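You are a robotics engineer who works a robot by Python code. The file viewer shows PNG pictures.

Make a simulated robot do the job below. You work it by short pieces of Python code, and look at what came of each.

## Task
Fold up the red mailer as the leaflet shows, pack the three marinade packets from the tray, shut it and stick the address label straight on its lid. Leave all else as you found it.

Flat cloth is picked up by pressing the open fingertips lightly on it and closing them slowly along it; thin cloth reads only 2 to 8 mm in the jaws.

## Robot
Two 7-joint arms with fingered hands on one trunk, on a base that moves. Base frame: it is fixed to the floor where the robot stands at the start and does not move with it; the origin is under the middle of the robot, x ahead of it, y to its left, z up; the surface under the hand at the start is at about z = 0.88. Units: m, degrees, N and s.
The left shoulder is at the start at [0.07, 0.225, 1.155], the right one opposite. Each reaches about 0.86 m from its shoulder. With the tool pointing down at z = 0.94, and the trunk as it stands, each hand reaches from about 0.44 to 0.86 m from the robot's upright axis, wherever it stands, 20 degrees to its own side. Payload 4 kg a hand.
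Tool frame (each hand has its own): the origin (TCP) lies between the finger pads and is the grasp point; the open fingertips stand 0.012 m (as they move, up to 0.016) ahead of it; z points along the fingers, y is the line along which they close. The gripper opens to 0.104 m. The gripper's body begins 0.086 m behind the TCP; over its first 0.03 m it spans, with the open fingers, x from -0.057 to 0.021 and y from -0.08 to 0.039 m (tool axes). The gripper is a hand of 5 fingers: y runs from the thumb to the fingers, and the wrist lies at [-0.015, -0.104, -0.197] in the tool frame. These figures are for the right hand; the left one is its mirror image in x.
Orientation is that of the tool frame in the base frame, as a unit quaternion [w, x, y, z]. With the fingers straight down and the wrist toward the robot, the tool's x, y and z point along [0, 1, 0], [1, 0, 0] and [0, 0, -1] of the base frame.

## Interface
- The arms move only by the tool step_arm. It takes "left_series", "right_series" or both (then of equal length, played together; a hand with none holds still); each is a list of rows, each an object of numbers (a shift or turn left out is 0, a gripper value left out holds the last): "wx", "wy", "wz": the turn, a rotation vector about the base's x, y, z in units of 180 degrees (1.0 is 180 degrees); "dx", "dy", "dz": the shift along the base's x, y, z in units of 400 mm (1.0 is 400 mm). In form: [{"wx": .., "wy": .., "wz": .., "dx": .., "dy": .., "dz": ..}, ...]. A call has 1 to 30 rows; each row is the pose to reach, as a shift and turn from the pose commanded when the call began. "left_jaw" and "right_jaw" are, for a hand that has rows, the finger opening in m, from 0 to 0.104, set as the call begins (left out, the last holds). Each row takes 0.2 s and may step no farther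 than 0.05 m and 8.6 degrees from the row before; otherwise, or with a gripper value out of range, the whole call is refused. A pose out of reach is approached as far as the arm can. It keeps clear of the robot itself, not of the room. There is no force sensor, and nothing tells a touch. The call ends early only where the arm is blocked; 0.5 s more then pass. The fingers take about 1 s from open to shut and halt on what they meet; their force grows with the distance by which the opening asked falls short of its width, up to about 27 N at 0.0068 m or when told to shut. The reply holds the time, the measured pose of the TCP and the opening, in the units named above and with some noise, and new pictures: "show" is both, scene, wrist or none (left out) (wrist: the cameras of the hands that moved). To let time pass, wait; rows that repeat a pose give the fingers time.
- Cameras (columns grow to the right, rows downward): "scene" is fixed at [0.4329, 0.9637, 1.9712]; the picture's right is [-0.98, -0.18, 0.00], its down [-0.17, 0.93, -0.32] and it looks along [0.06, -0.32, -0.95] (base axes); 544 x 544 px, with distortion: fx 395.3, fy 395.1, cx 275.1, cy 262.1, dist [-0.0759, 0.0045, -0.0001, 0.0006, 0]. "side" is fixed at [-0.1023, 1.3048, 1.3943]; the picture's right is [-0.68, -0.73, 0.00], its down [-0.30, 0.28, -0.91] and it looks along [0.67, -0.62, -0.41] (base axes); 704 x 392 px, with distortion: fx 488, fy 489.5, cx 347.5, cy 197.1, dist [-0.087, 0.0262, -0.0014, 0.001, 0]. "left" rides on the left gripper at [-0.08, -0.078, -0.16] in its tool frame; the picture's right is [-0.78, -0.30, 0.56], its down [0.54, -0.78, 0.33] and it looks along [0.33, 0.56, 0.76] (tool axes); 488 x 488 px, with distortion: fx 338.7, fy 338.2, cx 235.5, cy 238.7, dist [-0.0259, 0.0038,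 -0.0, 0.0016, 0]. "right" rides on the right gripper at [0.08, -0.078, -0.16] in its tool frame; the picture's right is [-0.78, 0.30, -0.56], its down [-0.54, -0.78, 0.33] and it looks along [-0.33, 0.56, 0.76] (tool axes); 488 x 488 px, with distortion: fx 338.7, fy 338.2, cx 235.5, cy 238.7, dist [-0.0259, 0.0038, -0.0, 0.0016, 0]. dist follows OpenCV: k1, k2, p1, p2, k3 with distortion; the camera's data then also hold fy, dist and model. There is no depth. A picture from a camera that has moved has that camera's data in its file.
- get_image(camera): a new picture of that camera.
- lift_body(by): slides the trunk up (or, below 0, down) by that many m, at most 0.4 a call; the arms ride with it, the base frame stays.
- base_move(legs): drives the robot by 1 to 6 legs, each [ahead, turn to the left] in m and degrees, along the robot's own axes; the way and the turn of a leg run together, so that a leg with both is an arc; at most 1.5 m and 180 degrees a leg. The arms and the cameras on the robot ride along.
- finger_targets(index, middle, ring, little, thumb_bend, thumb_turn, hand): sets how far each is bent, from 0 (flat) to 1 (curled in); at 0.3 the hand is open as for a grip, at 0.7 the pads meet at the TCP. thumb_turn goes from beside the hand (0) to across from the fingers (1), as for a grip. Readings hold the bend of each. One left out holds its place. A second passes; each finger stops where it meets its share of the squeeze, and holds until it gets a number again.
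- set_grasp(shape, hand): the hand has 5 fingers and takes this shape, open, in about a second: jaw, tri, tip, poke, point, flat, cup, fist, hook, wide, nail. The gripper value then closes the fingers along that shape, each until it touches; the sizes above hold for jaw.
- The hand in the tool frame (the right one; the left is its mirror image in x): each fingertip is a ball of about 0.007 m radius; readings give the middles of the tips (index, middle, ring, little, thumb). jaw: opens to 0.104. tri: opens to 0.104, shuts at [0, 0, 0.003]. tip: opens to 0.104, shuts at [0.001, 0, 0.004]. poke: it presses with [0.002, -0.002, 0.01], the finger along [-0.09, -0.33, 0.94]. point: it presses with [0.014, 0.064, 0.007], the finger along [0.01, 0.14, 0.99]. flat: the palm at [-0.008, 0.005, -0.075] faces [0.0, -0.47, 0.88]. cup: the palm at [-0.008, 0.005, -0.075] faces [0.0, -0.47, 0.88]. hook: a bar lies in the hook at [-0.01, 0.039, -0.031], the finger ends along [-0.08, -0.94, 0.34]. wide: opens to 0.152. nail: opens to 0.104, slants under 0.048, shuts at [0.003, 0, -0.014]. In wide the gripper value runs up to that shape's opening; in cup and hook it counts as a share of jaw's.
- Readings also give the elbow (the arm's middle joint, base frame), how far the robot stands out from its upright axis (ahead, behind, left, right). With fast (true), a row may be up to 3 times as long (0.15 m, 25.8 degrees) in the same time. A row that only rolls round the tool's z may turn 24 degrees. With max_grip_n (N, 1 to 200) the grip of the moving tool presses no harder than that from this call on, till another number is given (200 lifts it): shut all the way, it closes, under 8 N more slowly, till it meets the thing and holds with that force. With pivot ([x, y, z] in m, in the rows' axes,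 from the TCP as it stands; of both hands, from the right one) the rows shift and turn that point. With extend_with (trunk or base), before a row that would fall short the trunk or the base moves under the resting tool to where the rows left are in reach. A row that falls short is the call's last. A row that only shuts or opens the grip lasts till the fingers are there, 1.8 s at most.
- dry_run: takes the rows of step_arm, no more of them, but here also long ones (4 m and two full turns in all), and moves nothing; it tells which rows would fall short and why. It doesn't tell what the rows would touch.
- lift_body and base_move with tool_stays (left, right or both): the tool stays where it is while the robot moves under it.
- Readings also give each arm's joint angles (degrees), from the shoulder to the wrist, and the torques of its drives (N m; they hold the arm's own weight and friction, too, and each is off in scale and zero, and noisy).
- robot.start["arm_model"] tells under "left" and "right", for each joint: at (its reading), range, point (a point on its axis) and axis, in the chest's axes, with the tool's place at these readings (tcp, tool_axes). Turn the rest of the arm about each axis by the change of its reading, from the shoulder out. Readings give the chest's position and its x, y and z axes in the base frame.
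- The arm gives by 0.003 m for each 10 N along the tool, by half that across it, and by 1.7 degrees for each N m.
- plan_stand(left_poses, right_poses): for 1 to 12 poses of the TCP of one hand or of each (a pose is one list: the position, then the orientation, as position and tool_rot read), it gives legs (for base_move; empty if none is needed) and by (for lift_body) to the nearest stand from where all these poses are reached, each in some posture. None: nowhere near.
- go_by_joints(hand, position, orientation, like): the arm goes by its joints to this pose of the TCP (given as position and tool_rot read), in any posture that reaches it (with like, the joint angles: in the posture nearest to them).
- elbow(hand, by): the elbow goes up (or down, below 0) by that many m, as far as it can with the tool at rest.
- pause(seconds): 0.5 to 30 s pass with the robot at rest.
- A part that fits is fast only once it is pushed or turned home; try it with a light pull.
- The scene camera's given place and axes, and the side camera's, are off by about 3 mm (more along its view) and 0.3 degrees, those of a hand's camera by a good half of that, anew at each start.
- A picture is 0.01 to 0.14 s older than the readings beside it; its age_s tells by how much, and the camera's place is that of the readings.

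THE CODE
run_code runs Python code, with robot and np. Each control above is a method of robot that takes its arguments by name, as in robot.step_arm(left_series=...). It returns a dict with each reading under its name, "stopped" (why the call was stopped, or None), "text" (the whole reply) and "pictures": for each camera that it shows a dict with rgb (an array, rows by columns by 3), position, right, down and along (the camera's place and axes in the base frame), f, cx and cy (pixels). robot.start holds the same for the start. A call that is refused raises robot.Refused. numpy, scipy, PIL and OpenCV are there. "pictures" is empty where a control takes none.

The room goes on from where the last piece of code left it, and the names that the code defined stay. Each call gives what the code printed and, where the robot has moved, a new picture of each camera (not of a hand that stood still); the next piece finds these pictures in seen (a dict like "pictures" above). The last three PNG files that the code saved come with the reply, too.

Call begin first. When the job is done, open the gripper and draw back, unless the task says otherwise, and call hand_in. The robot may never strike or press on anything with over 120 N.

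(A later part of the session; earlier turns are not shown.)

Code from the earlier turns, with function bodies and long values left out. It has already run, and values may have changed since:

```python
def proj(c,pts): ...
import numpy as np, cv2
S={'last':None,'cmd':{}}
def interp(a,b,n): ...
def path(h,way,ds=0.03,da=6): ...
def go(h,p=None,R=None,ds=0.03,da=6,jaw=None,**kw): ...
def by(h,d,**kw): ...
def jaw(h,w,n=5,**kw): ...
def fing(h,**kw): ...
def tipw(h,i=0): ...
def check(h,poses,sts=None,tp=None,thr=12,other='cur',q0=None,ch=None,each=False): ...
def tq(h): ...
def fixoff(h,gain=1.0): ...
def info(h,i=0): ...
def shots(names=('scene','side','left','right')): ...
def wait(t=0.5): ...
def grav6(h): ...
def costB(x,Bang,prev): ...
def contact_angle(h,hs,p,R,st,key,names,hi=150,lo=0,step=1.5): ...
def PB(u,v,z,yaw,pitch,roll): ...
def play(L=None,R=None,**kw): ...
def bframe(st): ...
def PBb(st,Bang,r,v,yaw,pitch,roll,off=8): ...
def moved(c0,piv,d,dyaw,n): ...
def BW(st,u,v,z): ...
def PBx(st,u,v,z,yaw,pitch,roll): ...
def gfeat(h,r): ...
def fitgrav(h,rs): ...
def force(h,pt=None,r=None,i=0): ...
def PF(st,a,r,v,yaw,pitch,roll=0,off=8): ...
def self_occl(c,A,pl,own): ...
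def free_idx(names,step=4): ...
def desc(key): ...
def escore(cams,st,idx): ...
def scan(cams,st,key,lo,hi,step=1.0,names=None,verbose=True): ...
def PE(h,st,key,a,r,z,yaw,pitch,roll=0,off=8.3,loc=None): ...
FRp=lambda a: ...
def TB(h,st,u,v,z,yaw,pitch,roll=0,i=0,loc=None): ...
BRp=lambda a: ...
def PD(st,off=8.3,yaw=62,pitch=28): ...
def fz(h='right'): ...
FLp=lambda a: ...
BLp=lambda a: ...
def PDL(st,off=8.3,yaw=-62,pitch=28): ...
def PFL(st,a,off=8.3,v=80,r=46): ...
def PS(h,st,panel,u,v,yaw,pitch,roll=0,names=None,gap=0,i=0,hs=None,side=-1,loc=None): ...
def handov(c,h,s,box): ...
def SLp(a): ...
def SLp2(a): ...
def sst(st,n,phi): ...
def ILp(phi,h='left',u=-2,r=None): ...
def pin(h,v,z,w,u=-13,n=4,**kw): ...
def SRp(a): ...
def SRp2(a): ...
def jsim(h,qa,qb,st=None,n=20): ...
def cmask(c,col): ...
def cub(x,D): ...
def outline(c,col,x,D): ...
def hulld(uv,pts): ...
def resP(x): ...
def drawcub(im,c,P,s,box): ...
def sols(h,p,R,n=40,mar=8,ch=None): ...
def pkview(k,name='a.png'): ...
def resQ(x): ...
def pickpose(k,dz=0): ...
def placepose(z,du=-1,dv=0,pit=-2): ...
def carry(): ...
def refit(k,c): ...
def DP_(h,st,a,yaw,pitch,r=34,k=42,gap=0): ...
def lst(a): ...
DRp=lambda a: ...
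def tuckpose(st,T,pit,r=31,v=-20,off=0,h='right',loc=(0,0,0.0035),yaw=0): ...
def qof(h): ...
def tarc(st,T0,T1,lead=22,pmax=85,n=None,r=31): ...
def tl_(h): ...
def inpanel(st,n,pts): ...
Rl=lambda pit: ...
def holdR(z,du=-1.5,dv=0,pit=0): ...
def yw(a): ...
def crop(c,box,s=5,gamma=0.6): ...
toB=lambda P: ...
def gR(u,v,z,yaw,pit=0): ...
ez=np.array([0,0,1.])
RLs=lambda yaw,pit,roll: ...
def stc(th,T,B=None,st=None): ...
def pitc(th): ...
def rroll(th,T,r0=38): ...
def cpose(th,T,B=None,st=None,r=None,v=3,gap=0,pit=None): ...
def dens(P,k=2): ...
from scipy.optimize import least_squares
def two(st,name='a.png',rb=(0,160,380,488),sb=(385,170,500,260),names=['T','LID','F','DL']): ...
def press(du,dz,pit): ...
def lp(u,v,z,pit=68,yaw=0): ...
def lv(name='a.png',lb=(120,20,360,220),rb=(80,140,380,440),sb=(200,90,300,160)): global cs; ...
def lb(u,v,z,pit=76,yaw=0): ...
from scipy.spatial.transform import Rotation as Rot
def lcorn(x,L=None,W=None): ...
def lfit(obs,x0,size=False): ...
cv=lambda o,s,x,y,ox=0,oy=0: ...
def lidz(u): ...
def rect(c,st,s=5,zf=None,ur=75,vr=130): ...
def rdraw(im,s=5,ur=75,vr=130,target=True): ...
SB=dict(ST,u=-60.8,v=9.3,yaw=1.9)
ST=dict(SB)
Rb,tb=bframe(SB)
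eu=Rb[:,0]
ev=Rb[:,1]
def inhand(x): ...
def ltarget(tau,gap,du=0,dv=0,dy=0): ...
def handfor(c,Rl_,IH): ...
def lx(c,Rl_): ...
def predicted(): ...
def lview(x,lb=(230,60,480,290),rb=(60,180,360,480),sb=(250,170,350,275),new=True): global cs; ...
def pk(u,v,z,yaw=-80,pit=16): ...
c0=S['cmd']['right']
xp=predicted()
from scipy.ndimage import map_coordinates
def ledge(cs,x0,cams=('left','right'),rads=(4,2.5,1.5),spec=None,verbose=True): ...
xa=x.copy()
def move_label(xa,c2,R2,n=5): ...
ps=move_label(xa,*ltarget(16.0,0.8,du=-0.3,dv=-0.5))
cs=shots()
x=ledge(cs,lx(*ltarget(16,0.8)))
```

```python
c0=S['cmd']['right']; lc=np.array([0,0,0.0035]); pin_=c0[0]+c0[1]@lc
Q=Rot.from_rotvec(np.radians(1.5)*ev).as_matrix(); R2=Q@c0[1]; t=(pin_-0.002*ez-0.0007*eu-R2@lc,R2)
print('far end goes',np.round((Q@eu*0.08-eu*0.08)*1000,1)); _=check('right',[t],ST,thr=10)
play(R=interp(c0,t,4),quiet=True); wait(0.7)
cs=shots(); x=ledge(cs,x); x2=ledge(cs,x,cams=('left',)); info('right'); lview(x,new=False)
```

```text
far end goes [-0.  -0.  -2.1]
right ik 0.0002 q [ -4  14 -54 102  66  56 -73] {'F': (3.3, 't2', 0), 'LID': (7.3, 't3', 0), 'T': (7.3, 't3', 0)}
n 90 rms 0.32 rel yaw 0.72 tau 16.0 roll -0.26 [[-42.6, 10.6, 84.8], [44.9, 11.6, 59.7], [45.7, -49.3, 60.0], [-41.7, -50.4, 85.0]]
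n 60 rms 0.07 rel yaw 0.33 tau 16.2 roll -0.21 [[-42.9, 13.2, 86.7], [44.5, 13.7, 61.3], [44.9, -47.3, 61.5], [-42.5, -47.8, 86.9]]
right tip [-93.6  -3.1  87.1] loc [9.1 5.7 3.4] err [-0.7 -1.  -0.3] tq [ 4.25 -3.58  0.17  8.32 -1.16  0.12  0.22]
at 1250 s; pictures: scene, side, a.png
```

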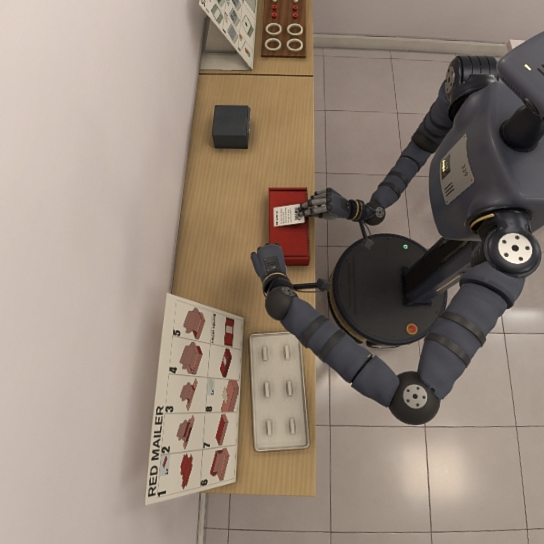

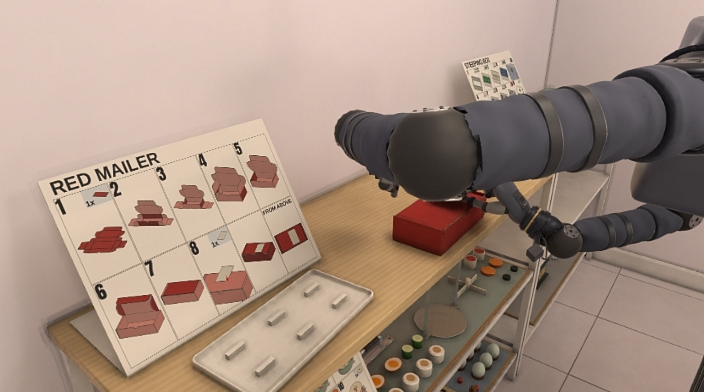

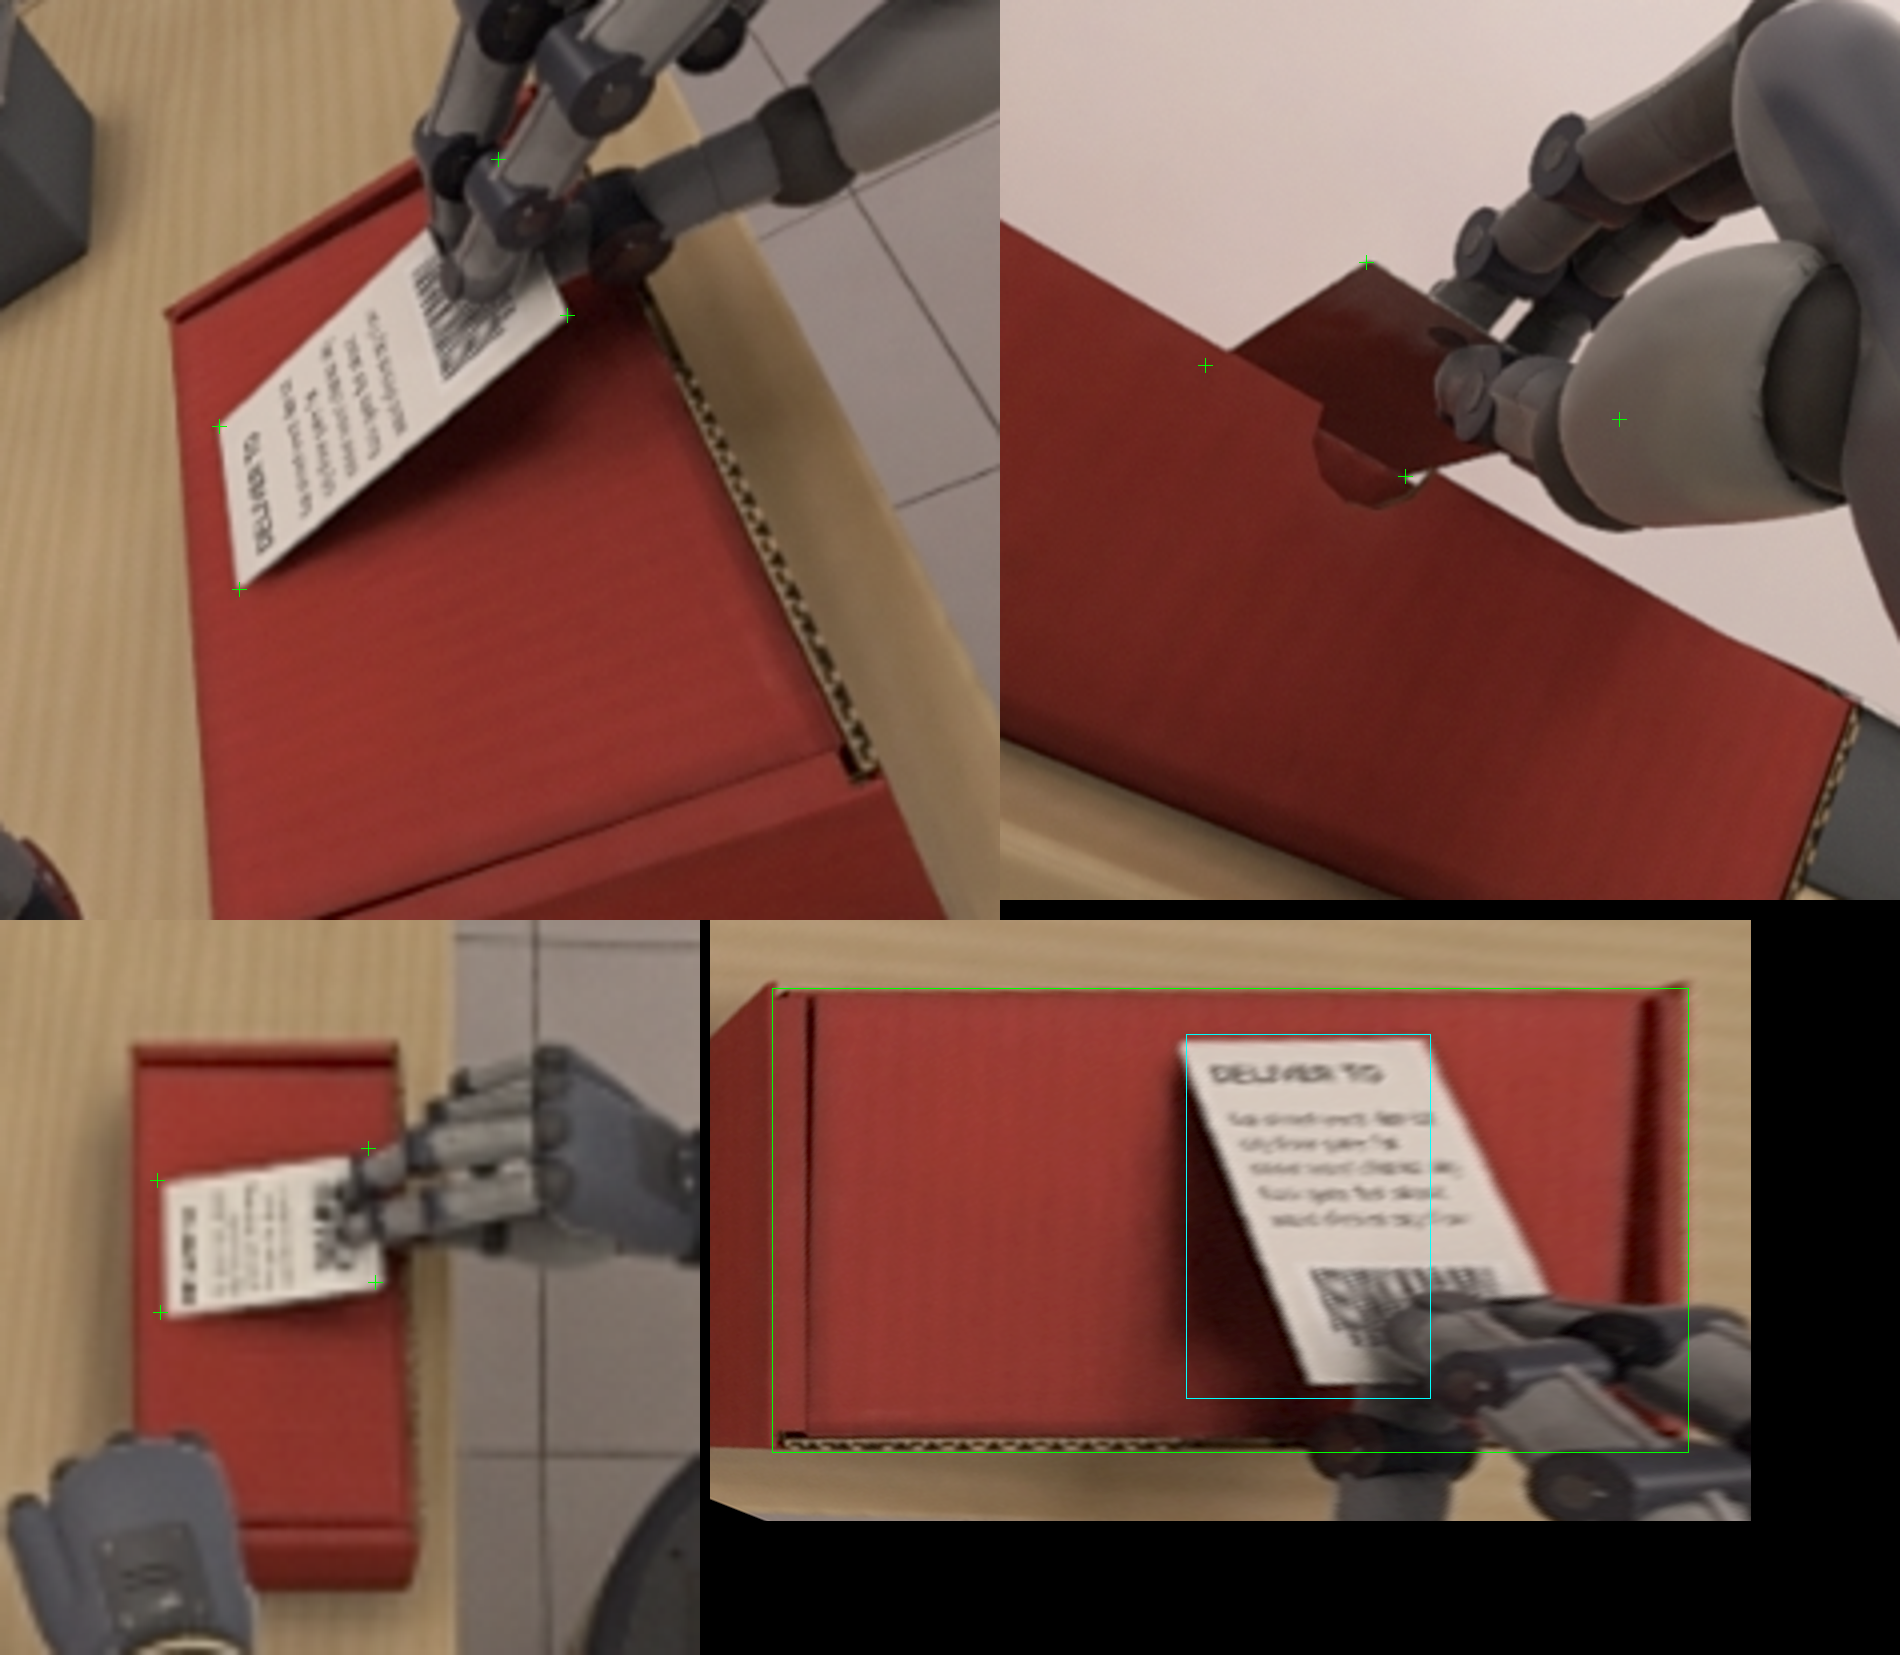

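```python
aL=path('left',[pk(42,70,115),pk(40,-19,95),pk(40,-19,80)],0.02,5); r_=check('left',aL,ST,thr=60); print(r_[1]['other']); play(L=aL); print(fixoff('left')*1000); info('left')
print(np.round((tipw('left',0)-tb)@Rb*1000,1)); lview(x,lb=(170,170,420,400))
```

```text
left ik 0.0 q [  81   34 -103   92  117  -25  -44] {'B': (17.5, 'iT', 9), 'LID': (12.0, 'iT', 9), 'BL': (53.6, 'iT', 1), 'SL': (50.2, 'iT', 1), 'PL': (49.7, 'iT', 1), 'IL': (49.7, 'iT', 1), 'DL': (50.1, 'iT', 1)}
(50.4, 't3/iT', 9)
left p [-18.1  -7.5  84.1] err [0.1 0.7 0.6] ang [ 0.  -0.1 -0. ] w 0.0 q [  81   35 -102   93  116  -26  -42]
[0.0645 0.6704 0.5695]
left tip [-20.1  -7.6  80.6] loc [-2.  -1.3  3.3] err [0. 0. 0.] tq [20.49  1.9   4.38  0.86  0.43  0.6  -0.12]
[ 40.1 -18.3  80.6]
at 1252 s; pictures: scene, left, side, a.png
```

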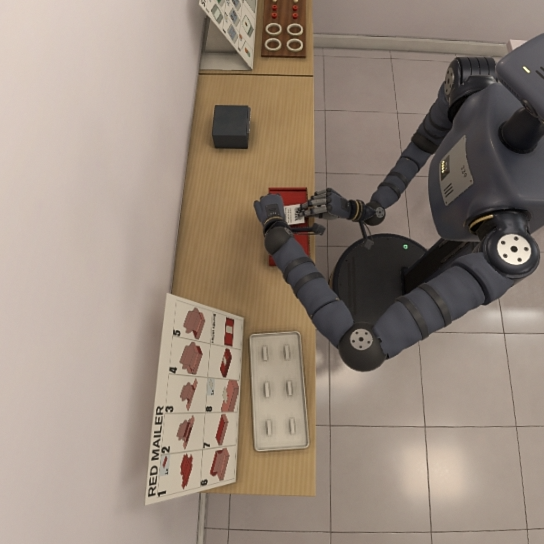

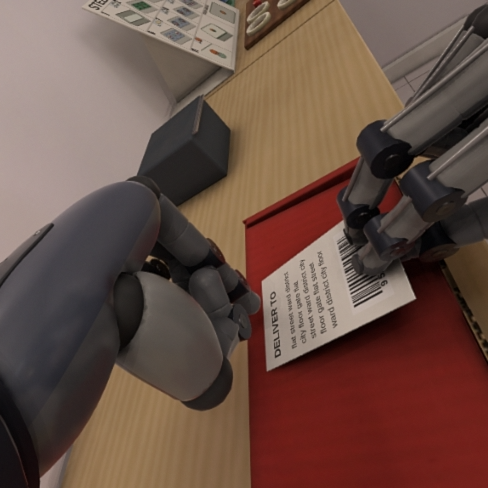

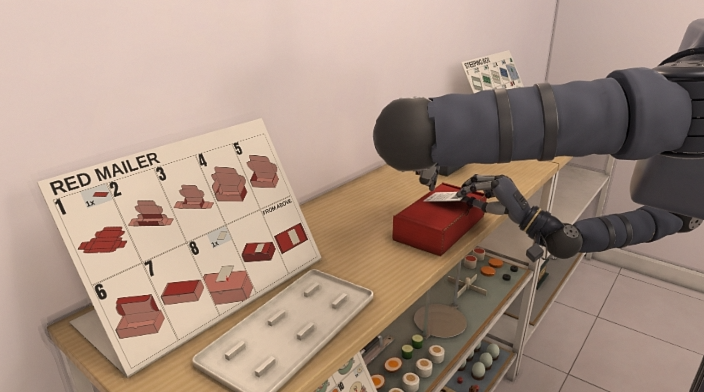

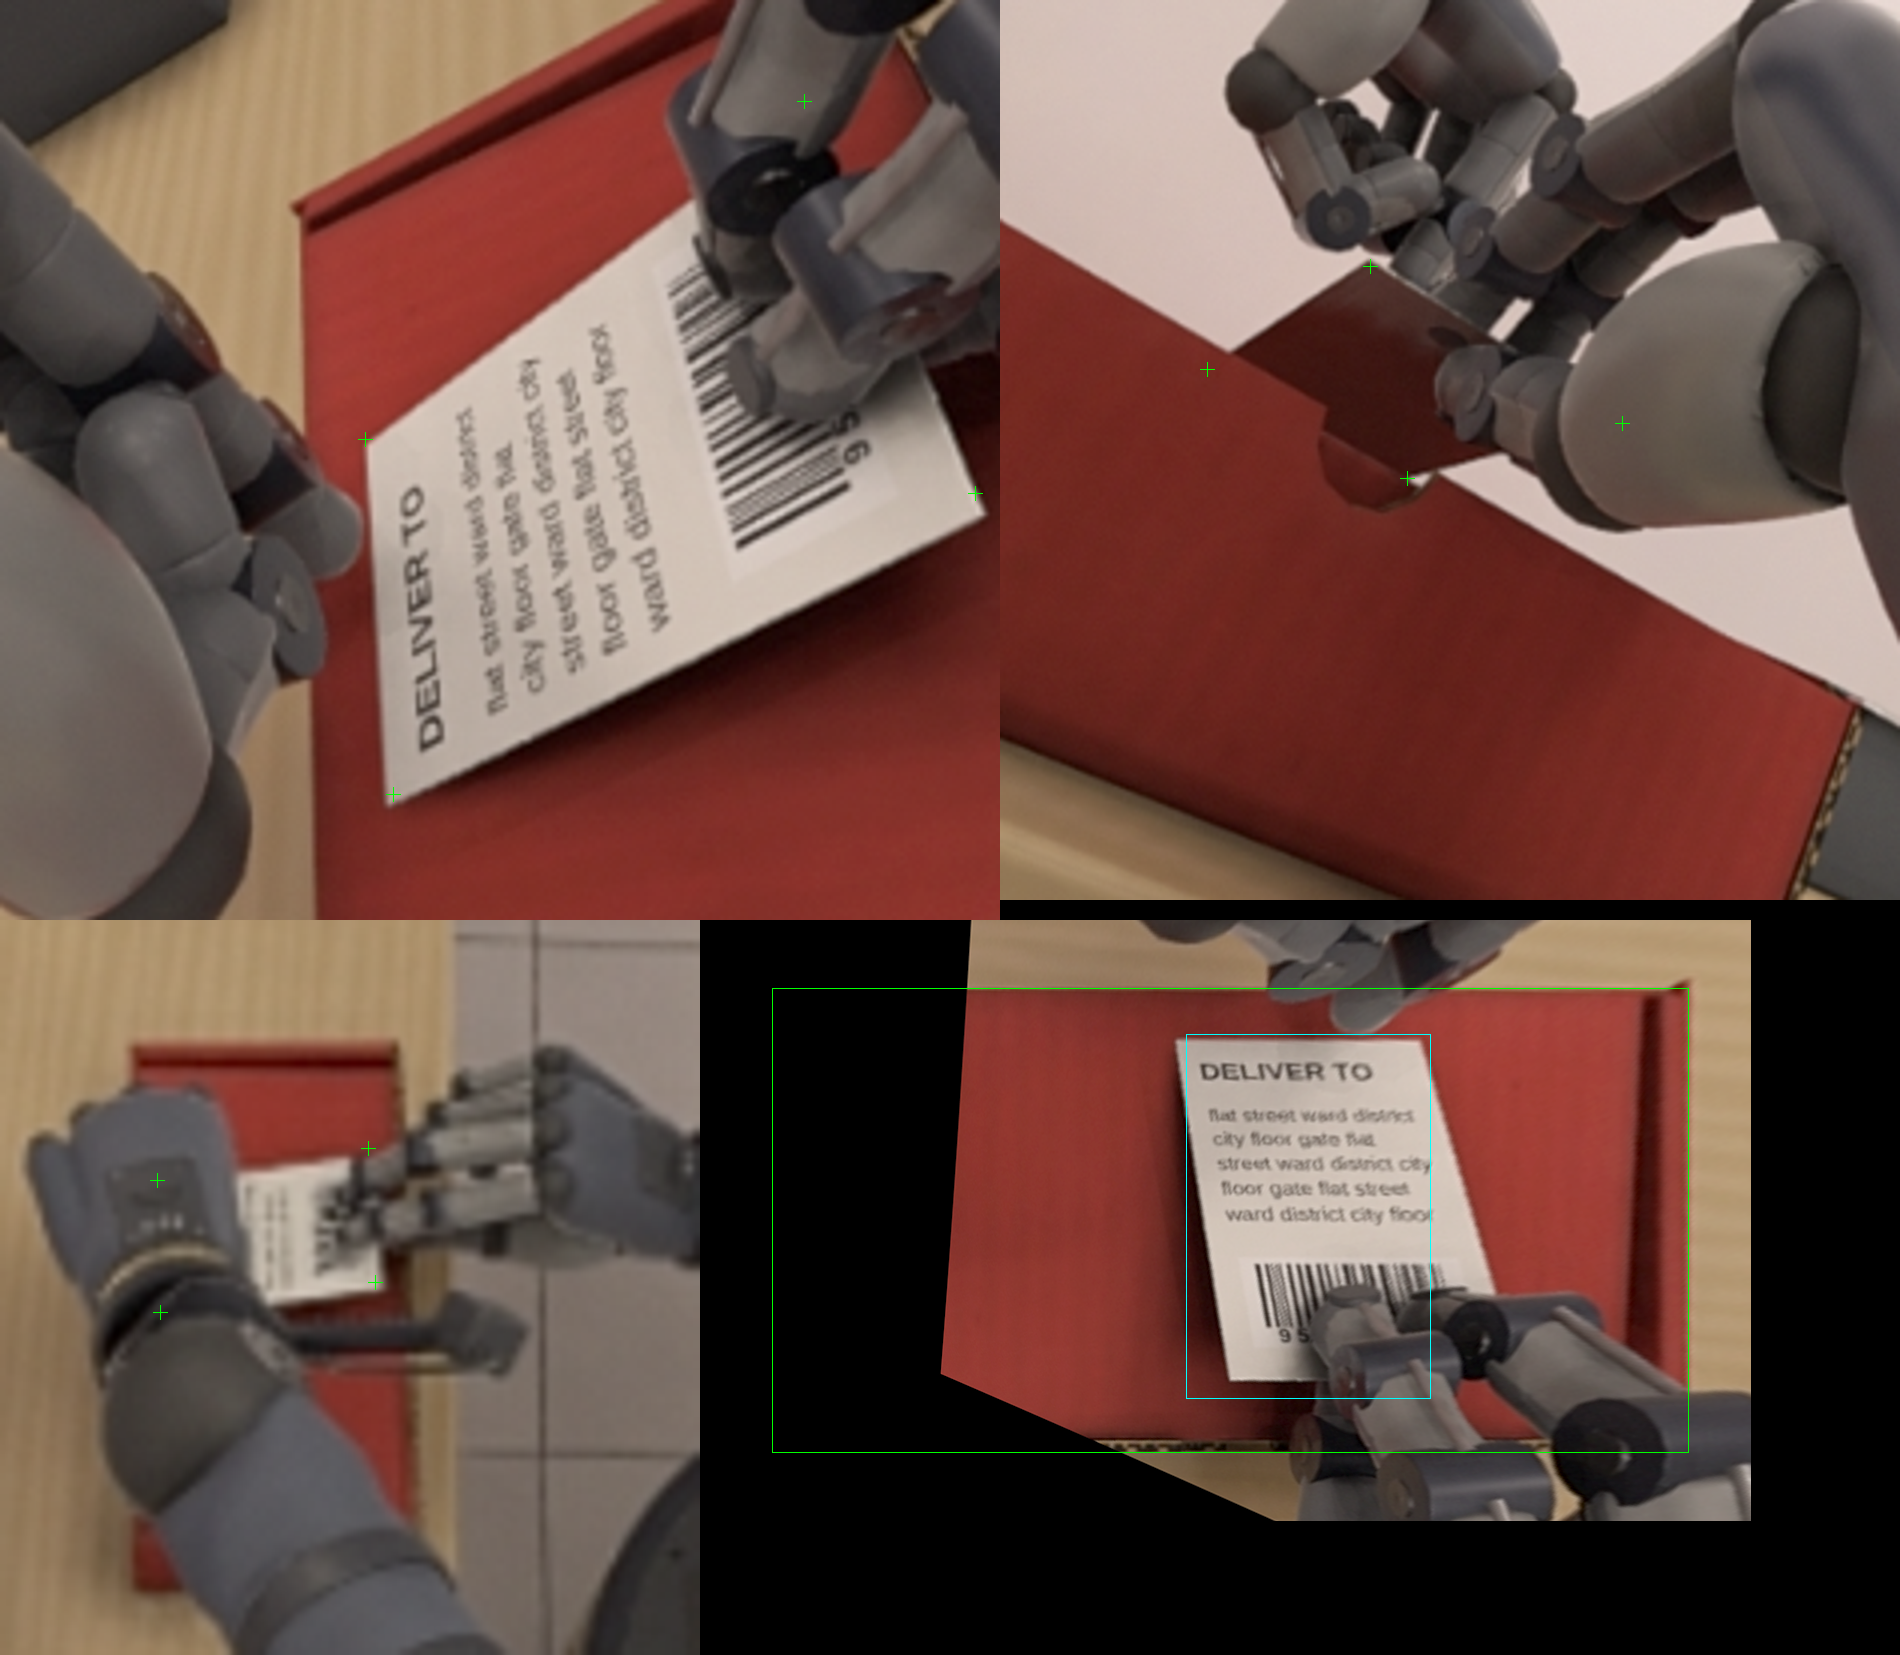

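```python
import inspect
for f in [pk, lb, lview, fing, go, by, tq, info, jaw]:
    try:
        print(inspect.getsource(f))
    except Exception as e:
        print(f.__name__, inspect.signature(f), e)
print(x)
cs=shots()
print(cs.keys())
```

```text
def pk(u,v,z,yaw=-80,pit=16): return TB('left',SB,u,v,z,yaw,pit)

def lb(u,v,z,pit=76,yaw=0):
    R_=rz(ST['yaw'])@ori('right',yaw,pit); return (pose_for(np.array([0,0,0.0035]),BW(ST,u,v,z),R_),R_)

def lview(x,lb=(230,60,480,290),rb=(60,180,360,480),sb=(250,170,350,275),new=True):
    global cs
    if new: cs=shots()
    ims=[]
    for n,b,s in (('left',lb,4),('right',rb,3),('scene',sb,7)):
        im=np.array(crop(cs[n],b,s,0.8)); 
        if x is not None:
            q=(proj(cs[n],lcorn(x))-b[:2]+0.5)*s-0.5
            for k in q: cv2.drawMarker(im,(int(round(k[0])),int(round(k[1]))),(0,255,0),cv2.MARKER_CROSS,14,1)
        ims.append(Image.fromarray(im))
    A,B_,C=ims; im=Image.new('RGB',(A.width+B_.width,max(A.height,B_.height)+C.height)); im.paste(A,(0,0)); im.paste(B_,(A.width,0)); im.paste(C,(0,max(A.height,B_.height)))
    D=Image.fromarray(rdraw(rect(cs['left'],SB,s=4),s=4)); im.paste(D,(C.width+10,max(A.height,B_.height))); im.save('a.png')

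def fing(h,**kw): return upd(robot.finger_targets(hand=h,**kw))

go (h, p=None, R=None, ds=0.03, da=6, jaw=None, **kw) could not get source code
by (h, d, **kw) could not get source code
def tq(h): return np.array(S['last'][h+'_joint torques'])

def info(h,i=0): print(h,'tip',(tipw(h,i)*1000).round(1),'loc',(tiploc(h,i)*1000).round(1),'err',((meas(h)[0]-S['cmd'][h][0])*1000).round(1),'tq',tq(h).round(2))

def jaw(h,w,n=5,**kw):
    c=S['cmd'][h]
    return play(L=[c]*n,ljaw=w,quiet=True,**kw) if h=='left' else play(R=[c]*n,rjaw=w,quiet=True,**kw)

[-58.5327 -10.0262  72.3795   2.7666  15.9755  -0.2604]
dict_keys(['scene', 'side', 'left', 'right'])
at 1252 s; pictures: none, as the robot has not moved
```

```python
lview(x,lb=(170,170,420,400))
print(lcorn(x)*1000)
info('left',0); info('right',0)
print(S['last']['text'][:1500])
```

```text
[[-103.7348   18.3248   84.769 ]
 [ -16.3512   22.5475   59.7235]
 [ -13.3307  -38.3771   59.99  ]
 [-100.7143  -42.5998   85.0355]]
left tip [-20.1  -7.6  80.6] loc [-2.  -1.3  3.3] err [0. 0. 0.] tq [20.49  1.9   4.38  0.86  0.43  0.6  -0.12]
right tip [-93.4  -2.4  87. ] loc [9.1 5.7 3.4] err [-0.5 -0.2 -0.4] tq [ 4.36 -3.64  0.28  8.03 -1.18  0.12  0.25]
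time_s: 1252.1
left_position: [0.5152, 0.473, 0.9641]
left_tool_rot: [0.137, 0.975, 0.174, 0.025]
left_grip_width: 0.0
left_shape: poke
left_bend: [0.71, 0.93, 0.95, 0.96, 1.0, 1.0]
left_fingertips: [[-0.002, -0.0013, 0.0033], [0.01, -0.0035, -0.0472], [0.0252, -0.0069, -0.0555], [0.0366, -0.009, -0.0623], [-0.0063, -0.0031, -0.0411]]
left_joint angles: [81.4, 34.8, -102.2, 92.8, 116.0, -25.8, -42.5]
left_joint torques: [20.49, 1.9, 4.38, 0.86, 0.43, 0.6, -0.12]
left_elbow: [0.2766, 0.8427, 1.2186]
right_position: [0.437, 0.4574, 0.9625]
right_tool_rot: [0.392, 0.499, 0.617, 0.466]
right_grip_width: 0.0
right_shape: tri
right_bend: [0.7, 0.7, 1.0, 1.0, 0.7, 1.0]
right_fingertips: [[0.0091, 0.0057, 0.0034], [-0.0087, 0.0058, 0.004], [-0.0253, -0.0029, -0.066], [-0.0363, -0.0054, -0.0718], [0.0, -0.0046, 0.0036]]
right_joint angles: [-4.5, 13.9, -53.8, 103.0, 66.6, 54.9, -73.5]
right_joint torques: [4.36, -3.64, 0.28, 8.03, -1.18, 0.12, 0.25]
right_elbow: [0.0863, 0.1225, 0.9414]
left joints allow a turn about the tool's z of: [150.0, -10.0]
trunk travel left (down, up): [-0.762, 0.178]
robot x, y, heading: [-0.0099, 0.4007, 8.1]
stands out: [0.592, 0.27, 0.471, 0.357]
chest position: [-0.0125, 0.4003, 1.262]
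chest axes: [[0.9897, 0.1433, -0.0001], [-0.1433, 0.9897, -0.0005], [0.0001, 0.0005, 1.0]]
at 1252 s; pictures: a.png
```

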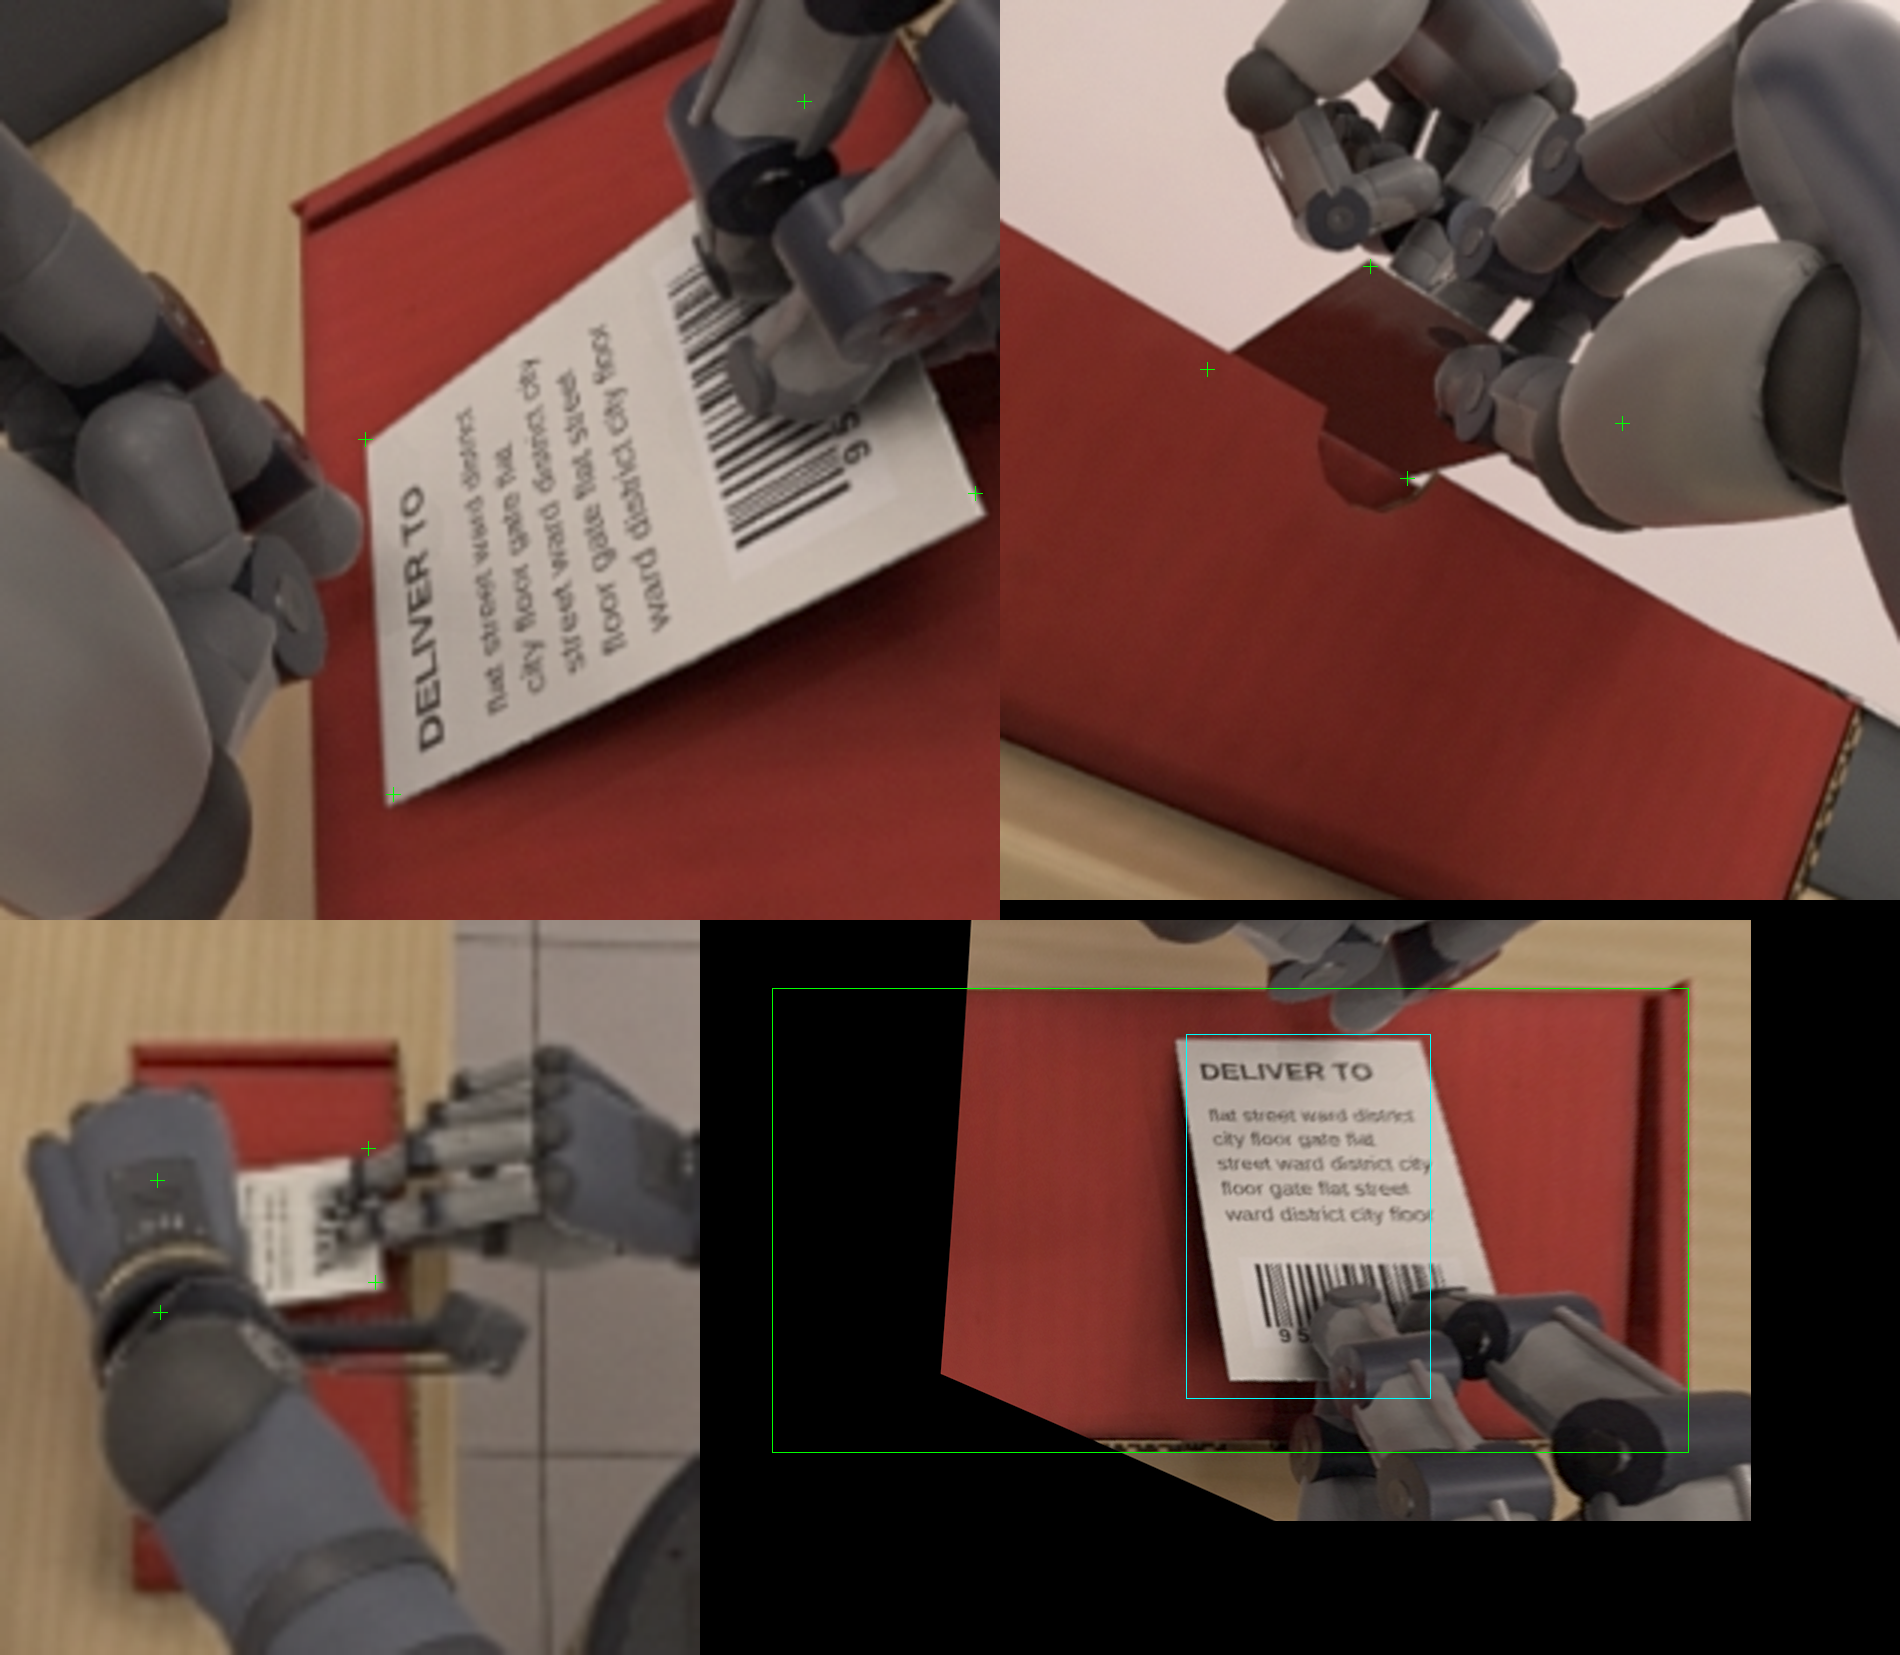

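```python
for z in (75,72,70.5,69.5,68.5):
    p,R=pk(39.5,-19,z)
    go('left',p,R,ds=0.003,quiet=True)
    info('left',0)
info('right',0)
lview(None,lb=(170,170,420,400))
```

```text
left tip [-21.7  -9.1  75.3] loc [-2.  -1.3  3.3] err [-1.1 -0.8  0.3] tq [20.94  2.06  4.21  1.    0.38  0.52 -0.02]
left tip [-22.7  -8.7  71.4] loc [-2.  -1.3  3.3] err [-2.  -0.5 -0.6] tq [20.02  2.18  4.6   0.52  0.5   0.52 -0.14]
left tip [-22.1  -8.1  71.3] loc [-2.  -1.3  3.3] err [-1.4  0.2  0.8] tq [20.13  1.27  4.6   0.56  0.55  0.52 -0.12]
left tip [-22.3  -8.8  68.8] loc [-2.  -1.3  3.3] err [-1.6 -0.5 -0.7] tq [20.28  2.06  4.4   0.7   0.46  0.5  -0.1 ]
left tip [-19.8  -8.   68.7] loc [-2.  -1.3  3.3] err [0.8 0.2 0.2] tq [20.82  1.72  4.12  1.07  0.38  0.5  -0.01]
right tip [-92.2  -3.9  87.6] loc [7.9 6.6 4.3] err [-0.4 -0.6 -0.4] tq [ 4.05 -3.86  0.12  8.28 -1.16  0.11  0.26]
at 1255 s; pictures: scene, left, side, a.png
```

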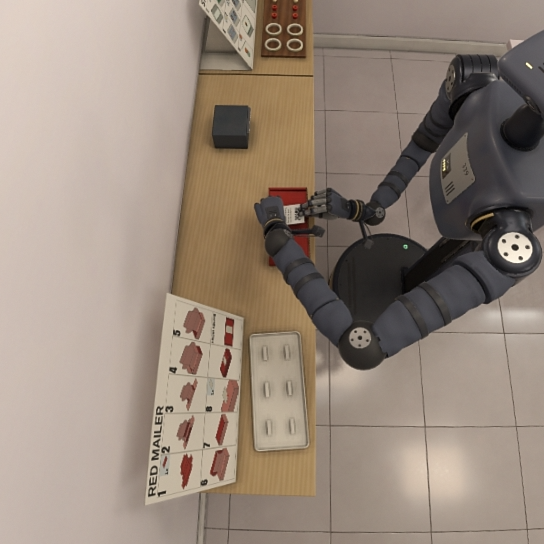

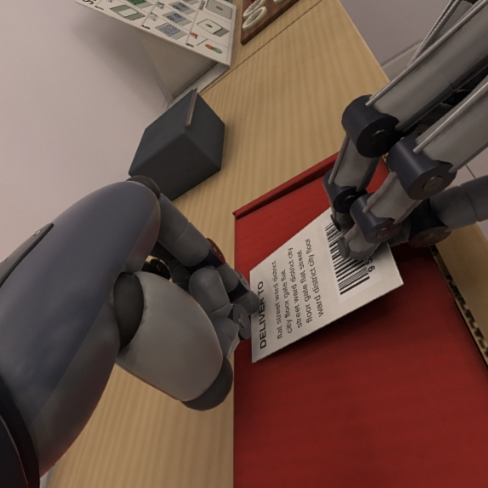

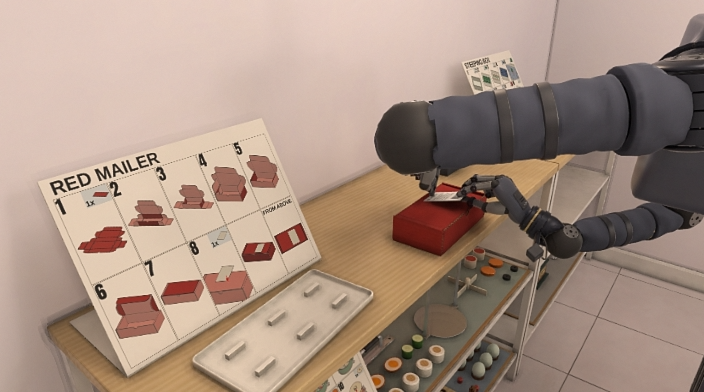

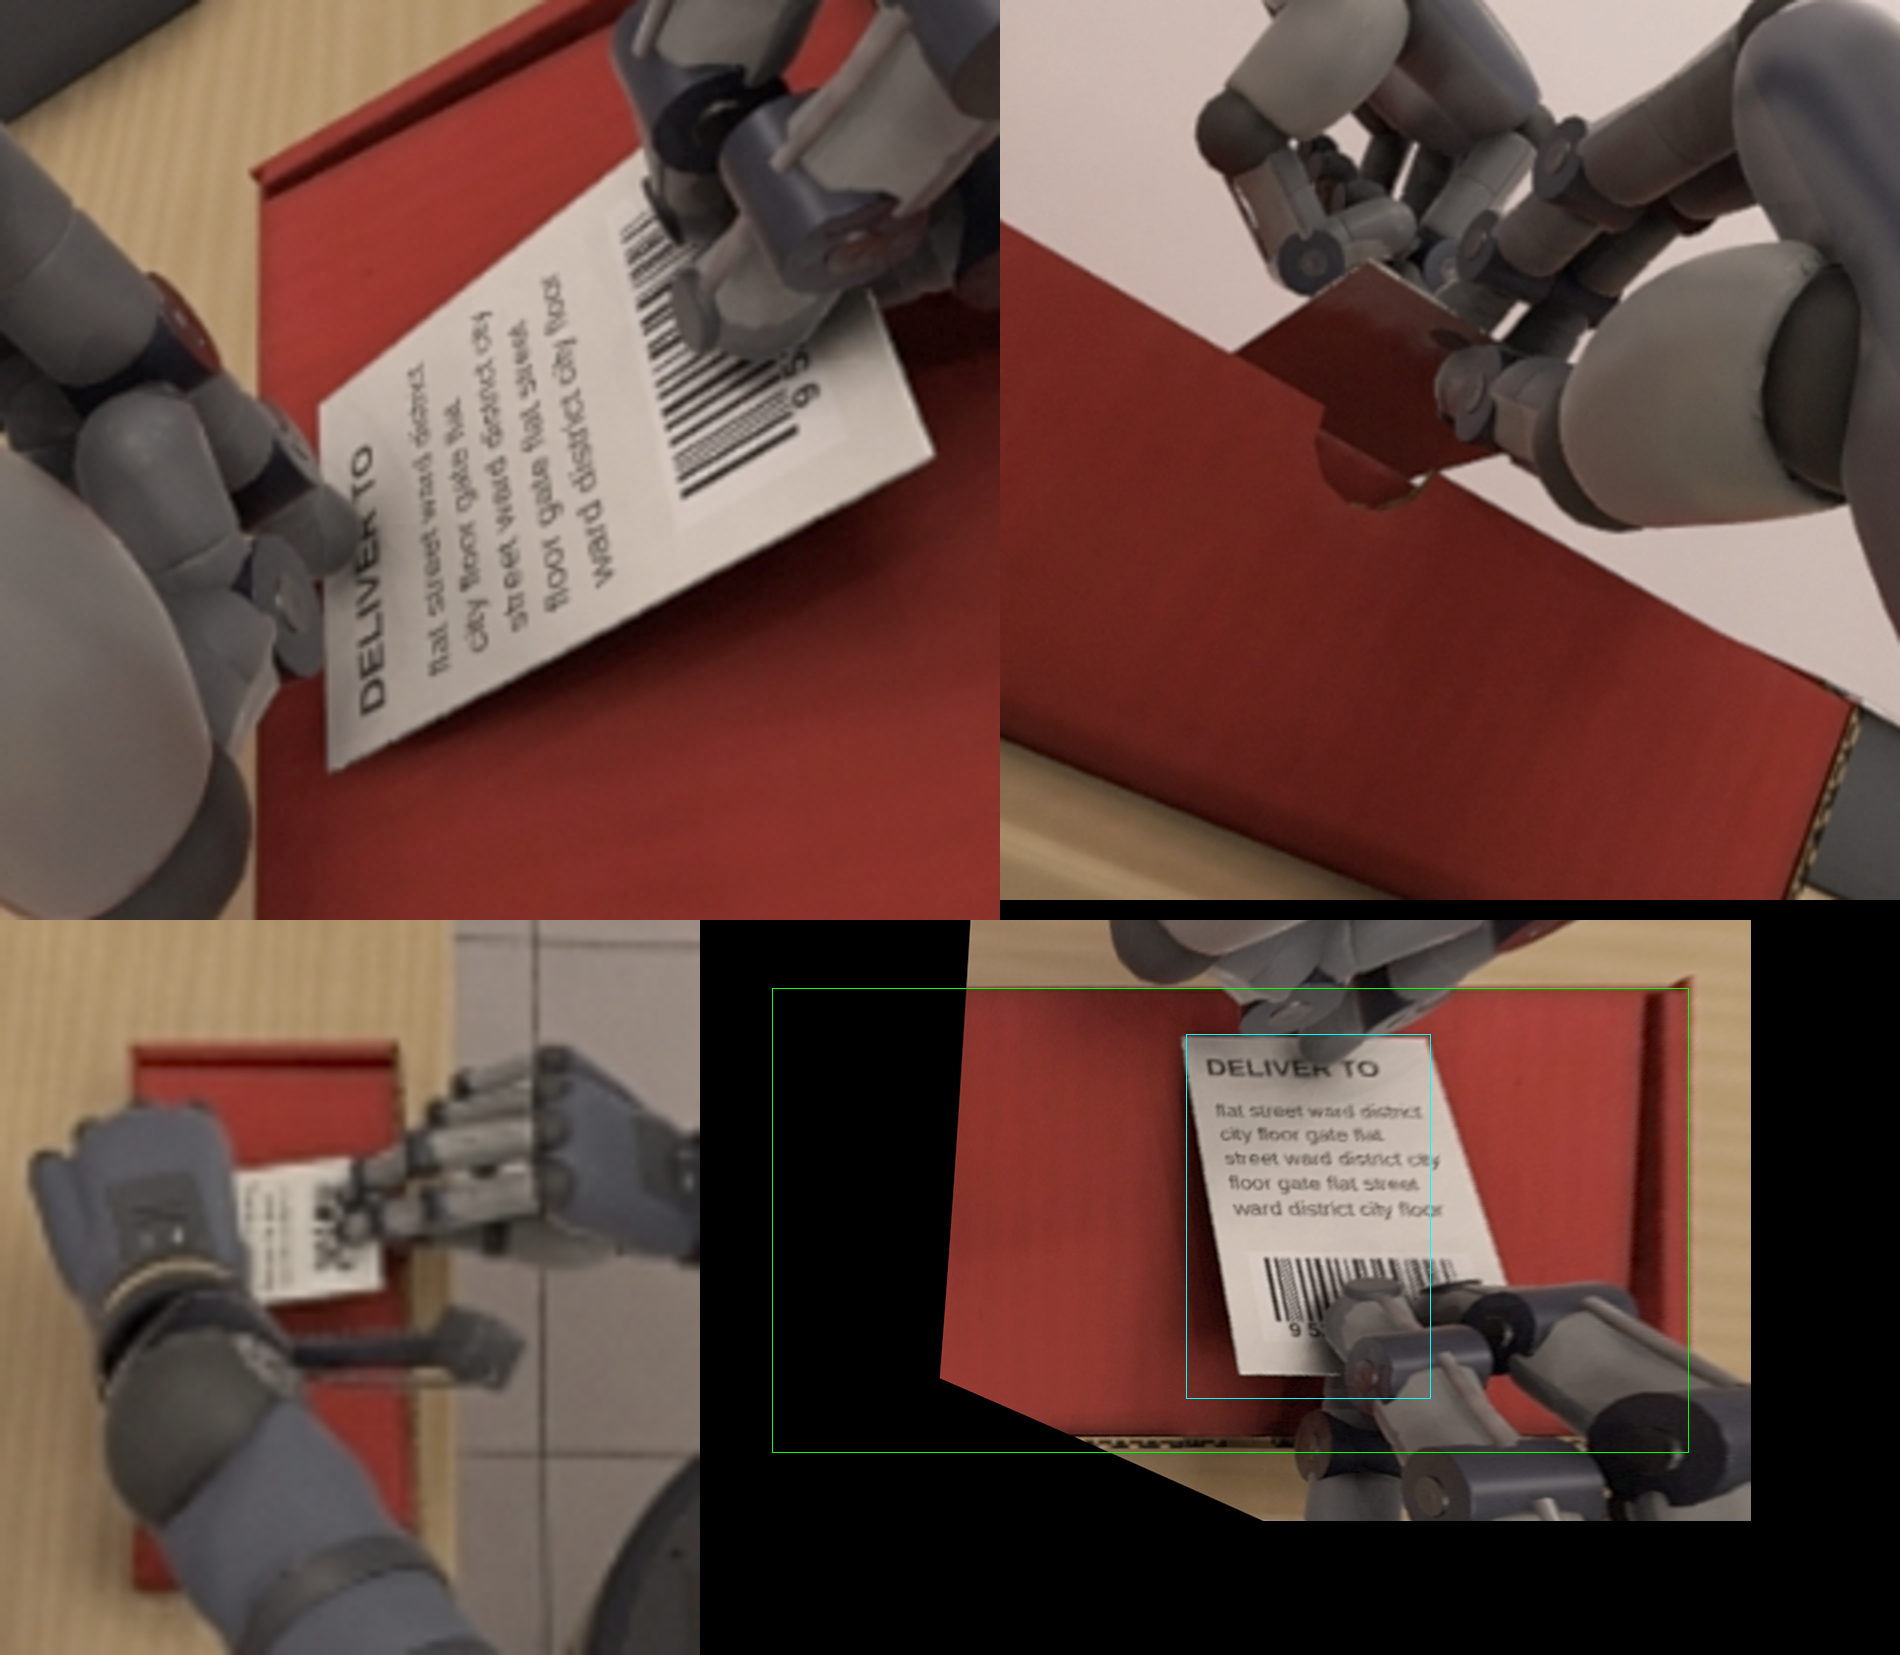

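```python
for z in (67.5,66.5):
    p,R=pk(39.5,-19,z)
    go('left',p,R,ds=0.003,quiet=True)
    info('left',0); print(tq('right').round(2))
info('right',0)
lview(None,lb=(170,170,420,400))
```

```text
left tip [-20.1  -8.1  68.9] loc [-2.  -1.3  3.3] err [0.5 0.2 1.4] tq [20.19  1.95  4.31  0.68  0.45  0.56 -0.13]
[ 3.77 -4.05  0.27  8.12 -1.09  0.08  0.24]
left tip [-19.9  -8.   68.6] loc [-2.  -1.3  3.3] err [0.7 0.3 2.1] tq [19.28  1.26  4.06  0.35  0.44  0.41 -0.19]
[ 4.23 -4.06  0.11  7.88 -1.16  0.09  0.2 ]
right tip [-92.3  -3.9  87.6] loc [7.9 6.6 4.3] err [-0.5 -0.6 -0.4] tq [ 4.23 -4.06  0.11  7.88 -1.16  0.09  0.2 ]
at 1256 s; pictures: scene, side, a.png
```

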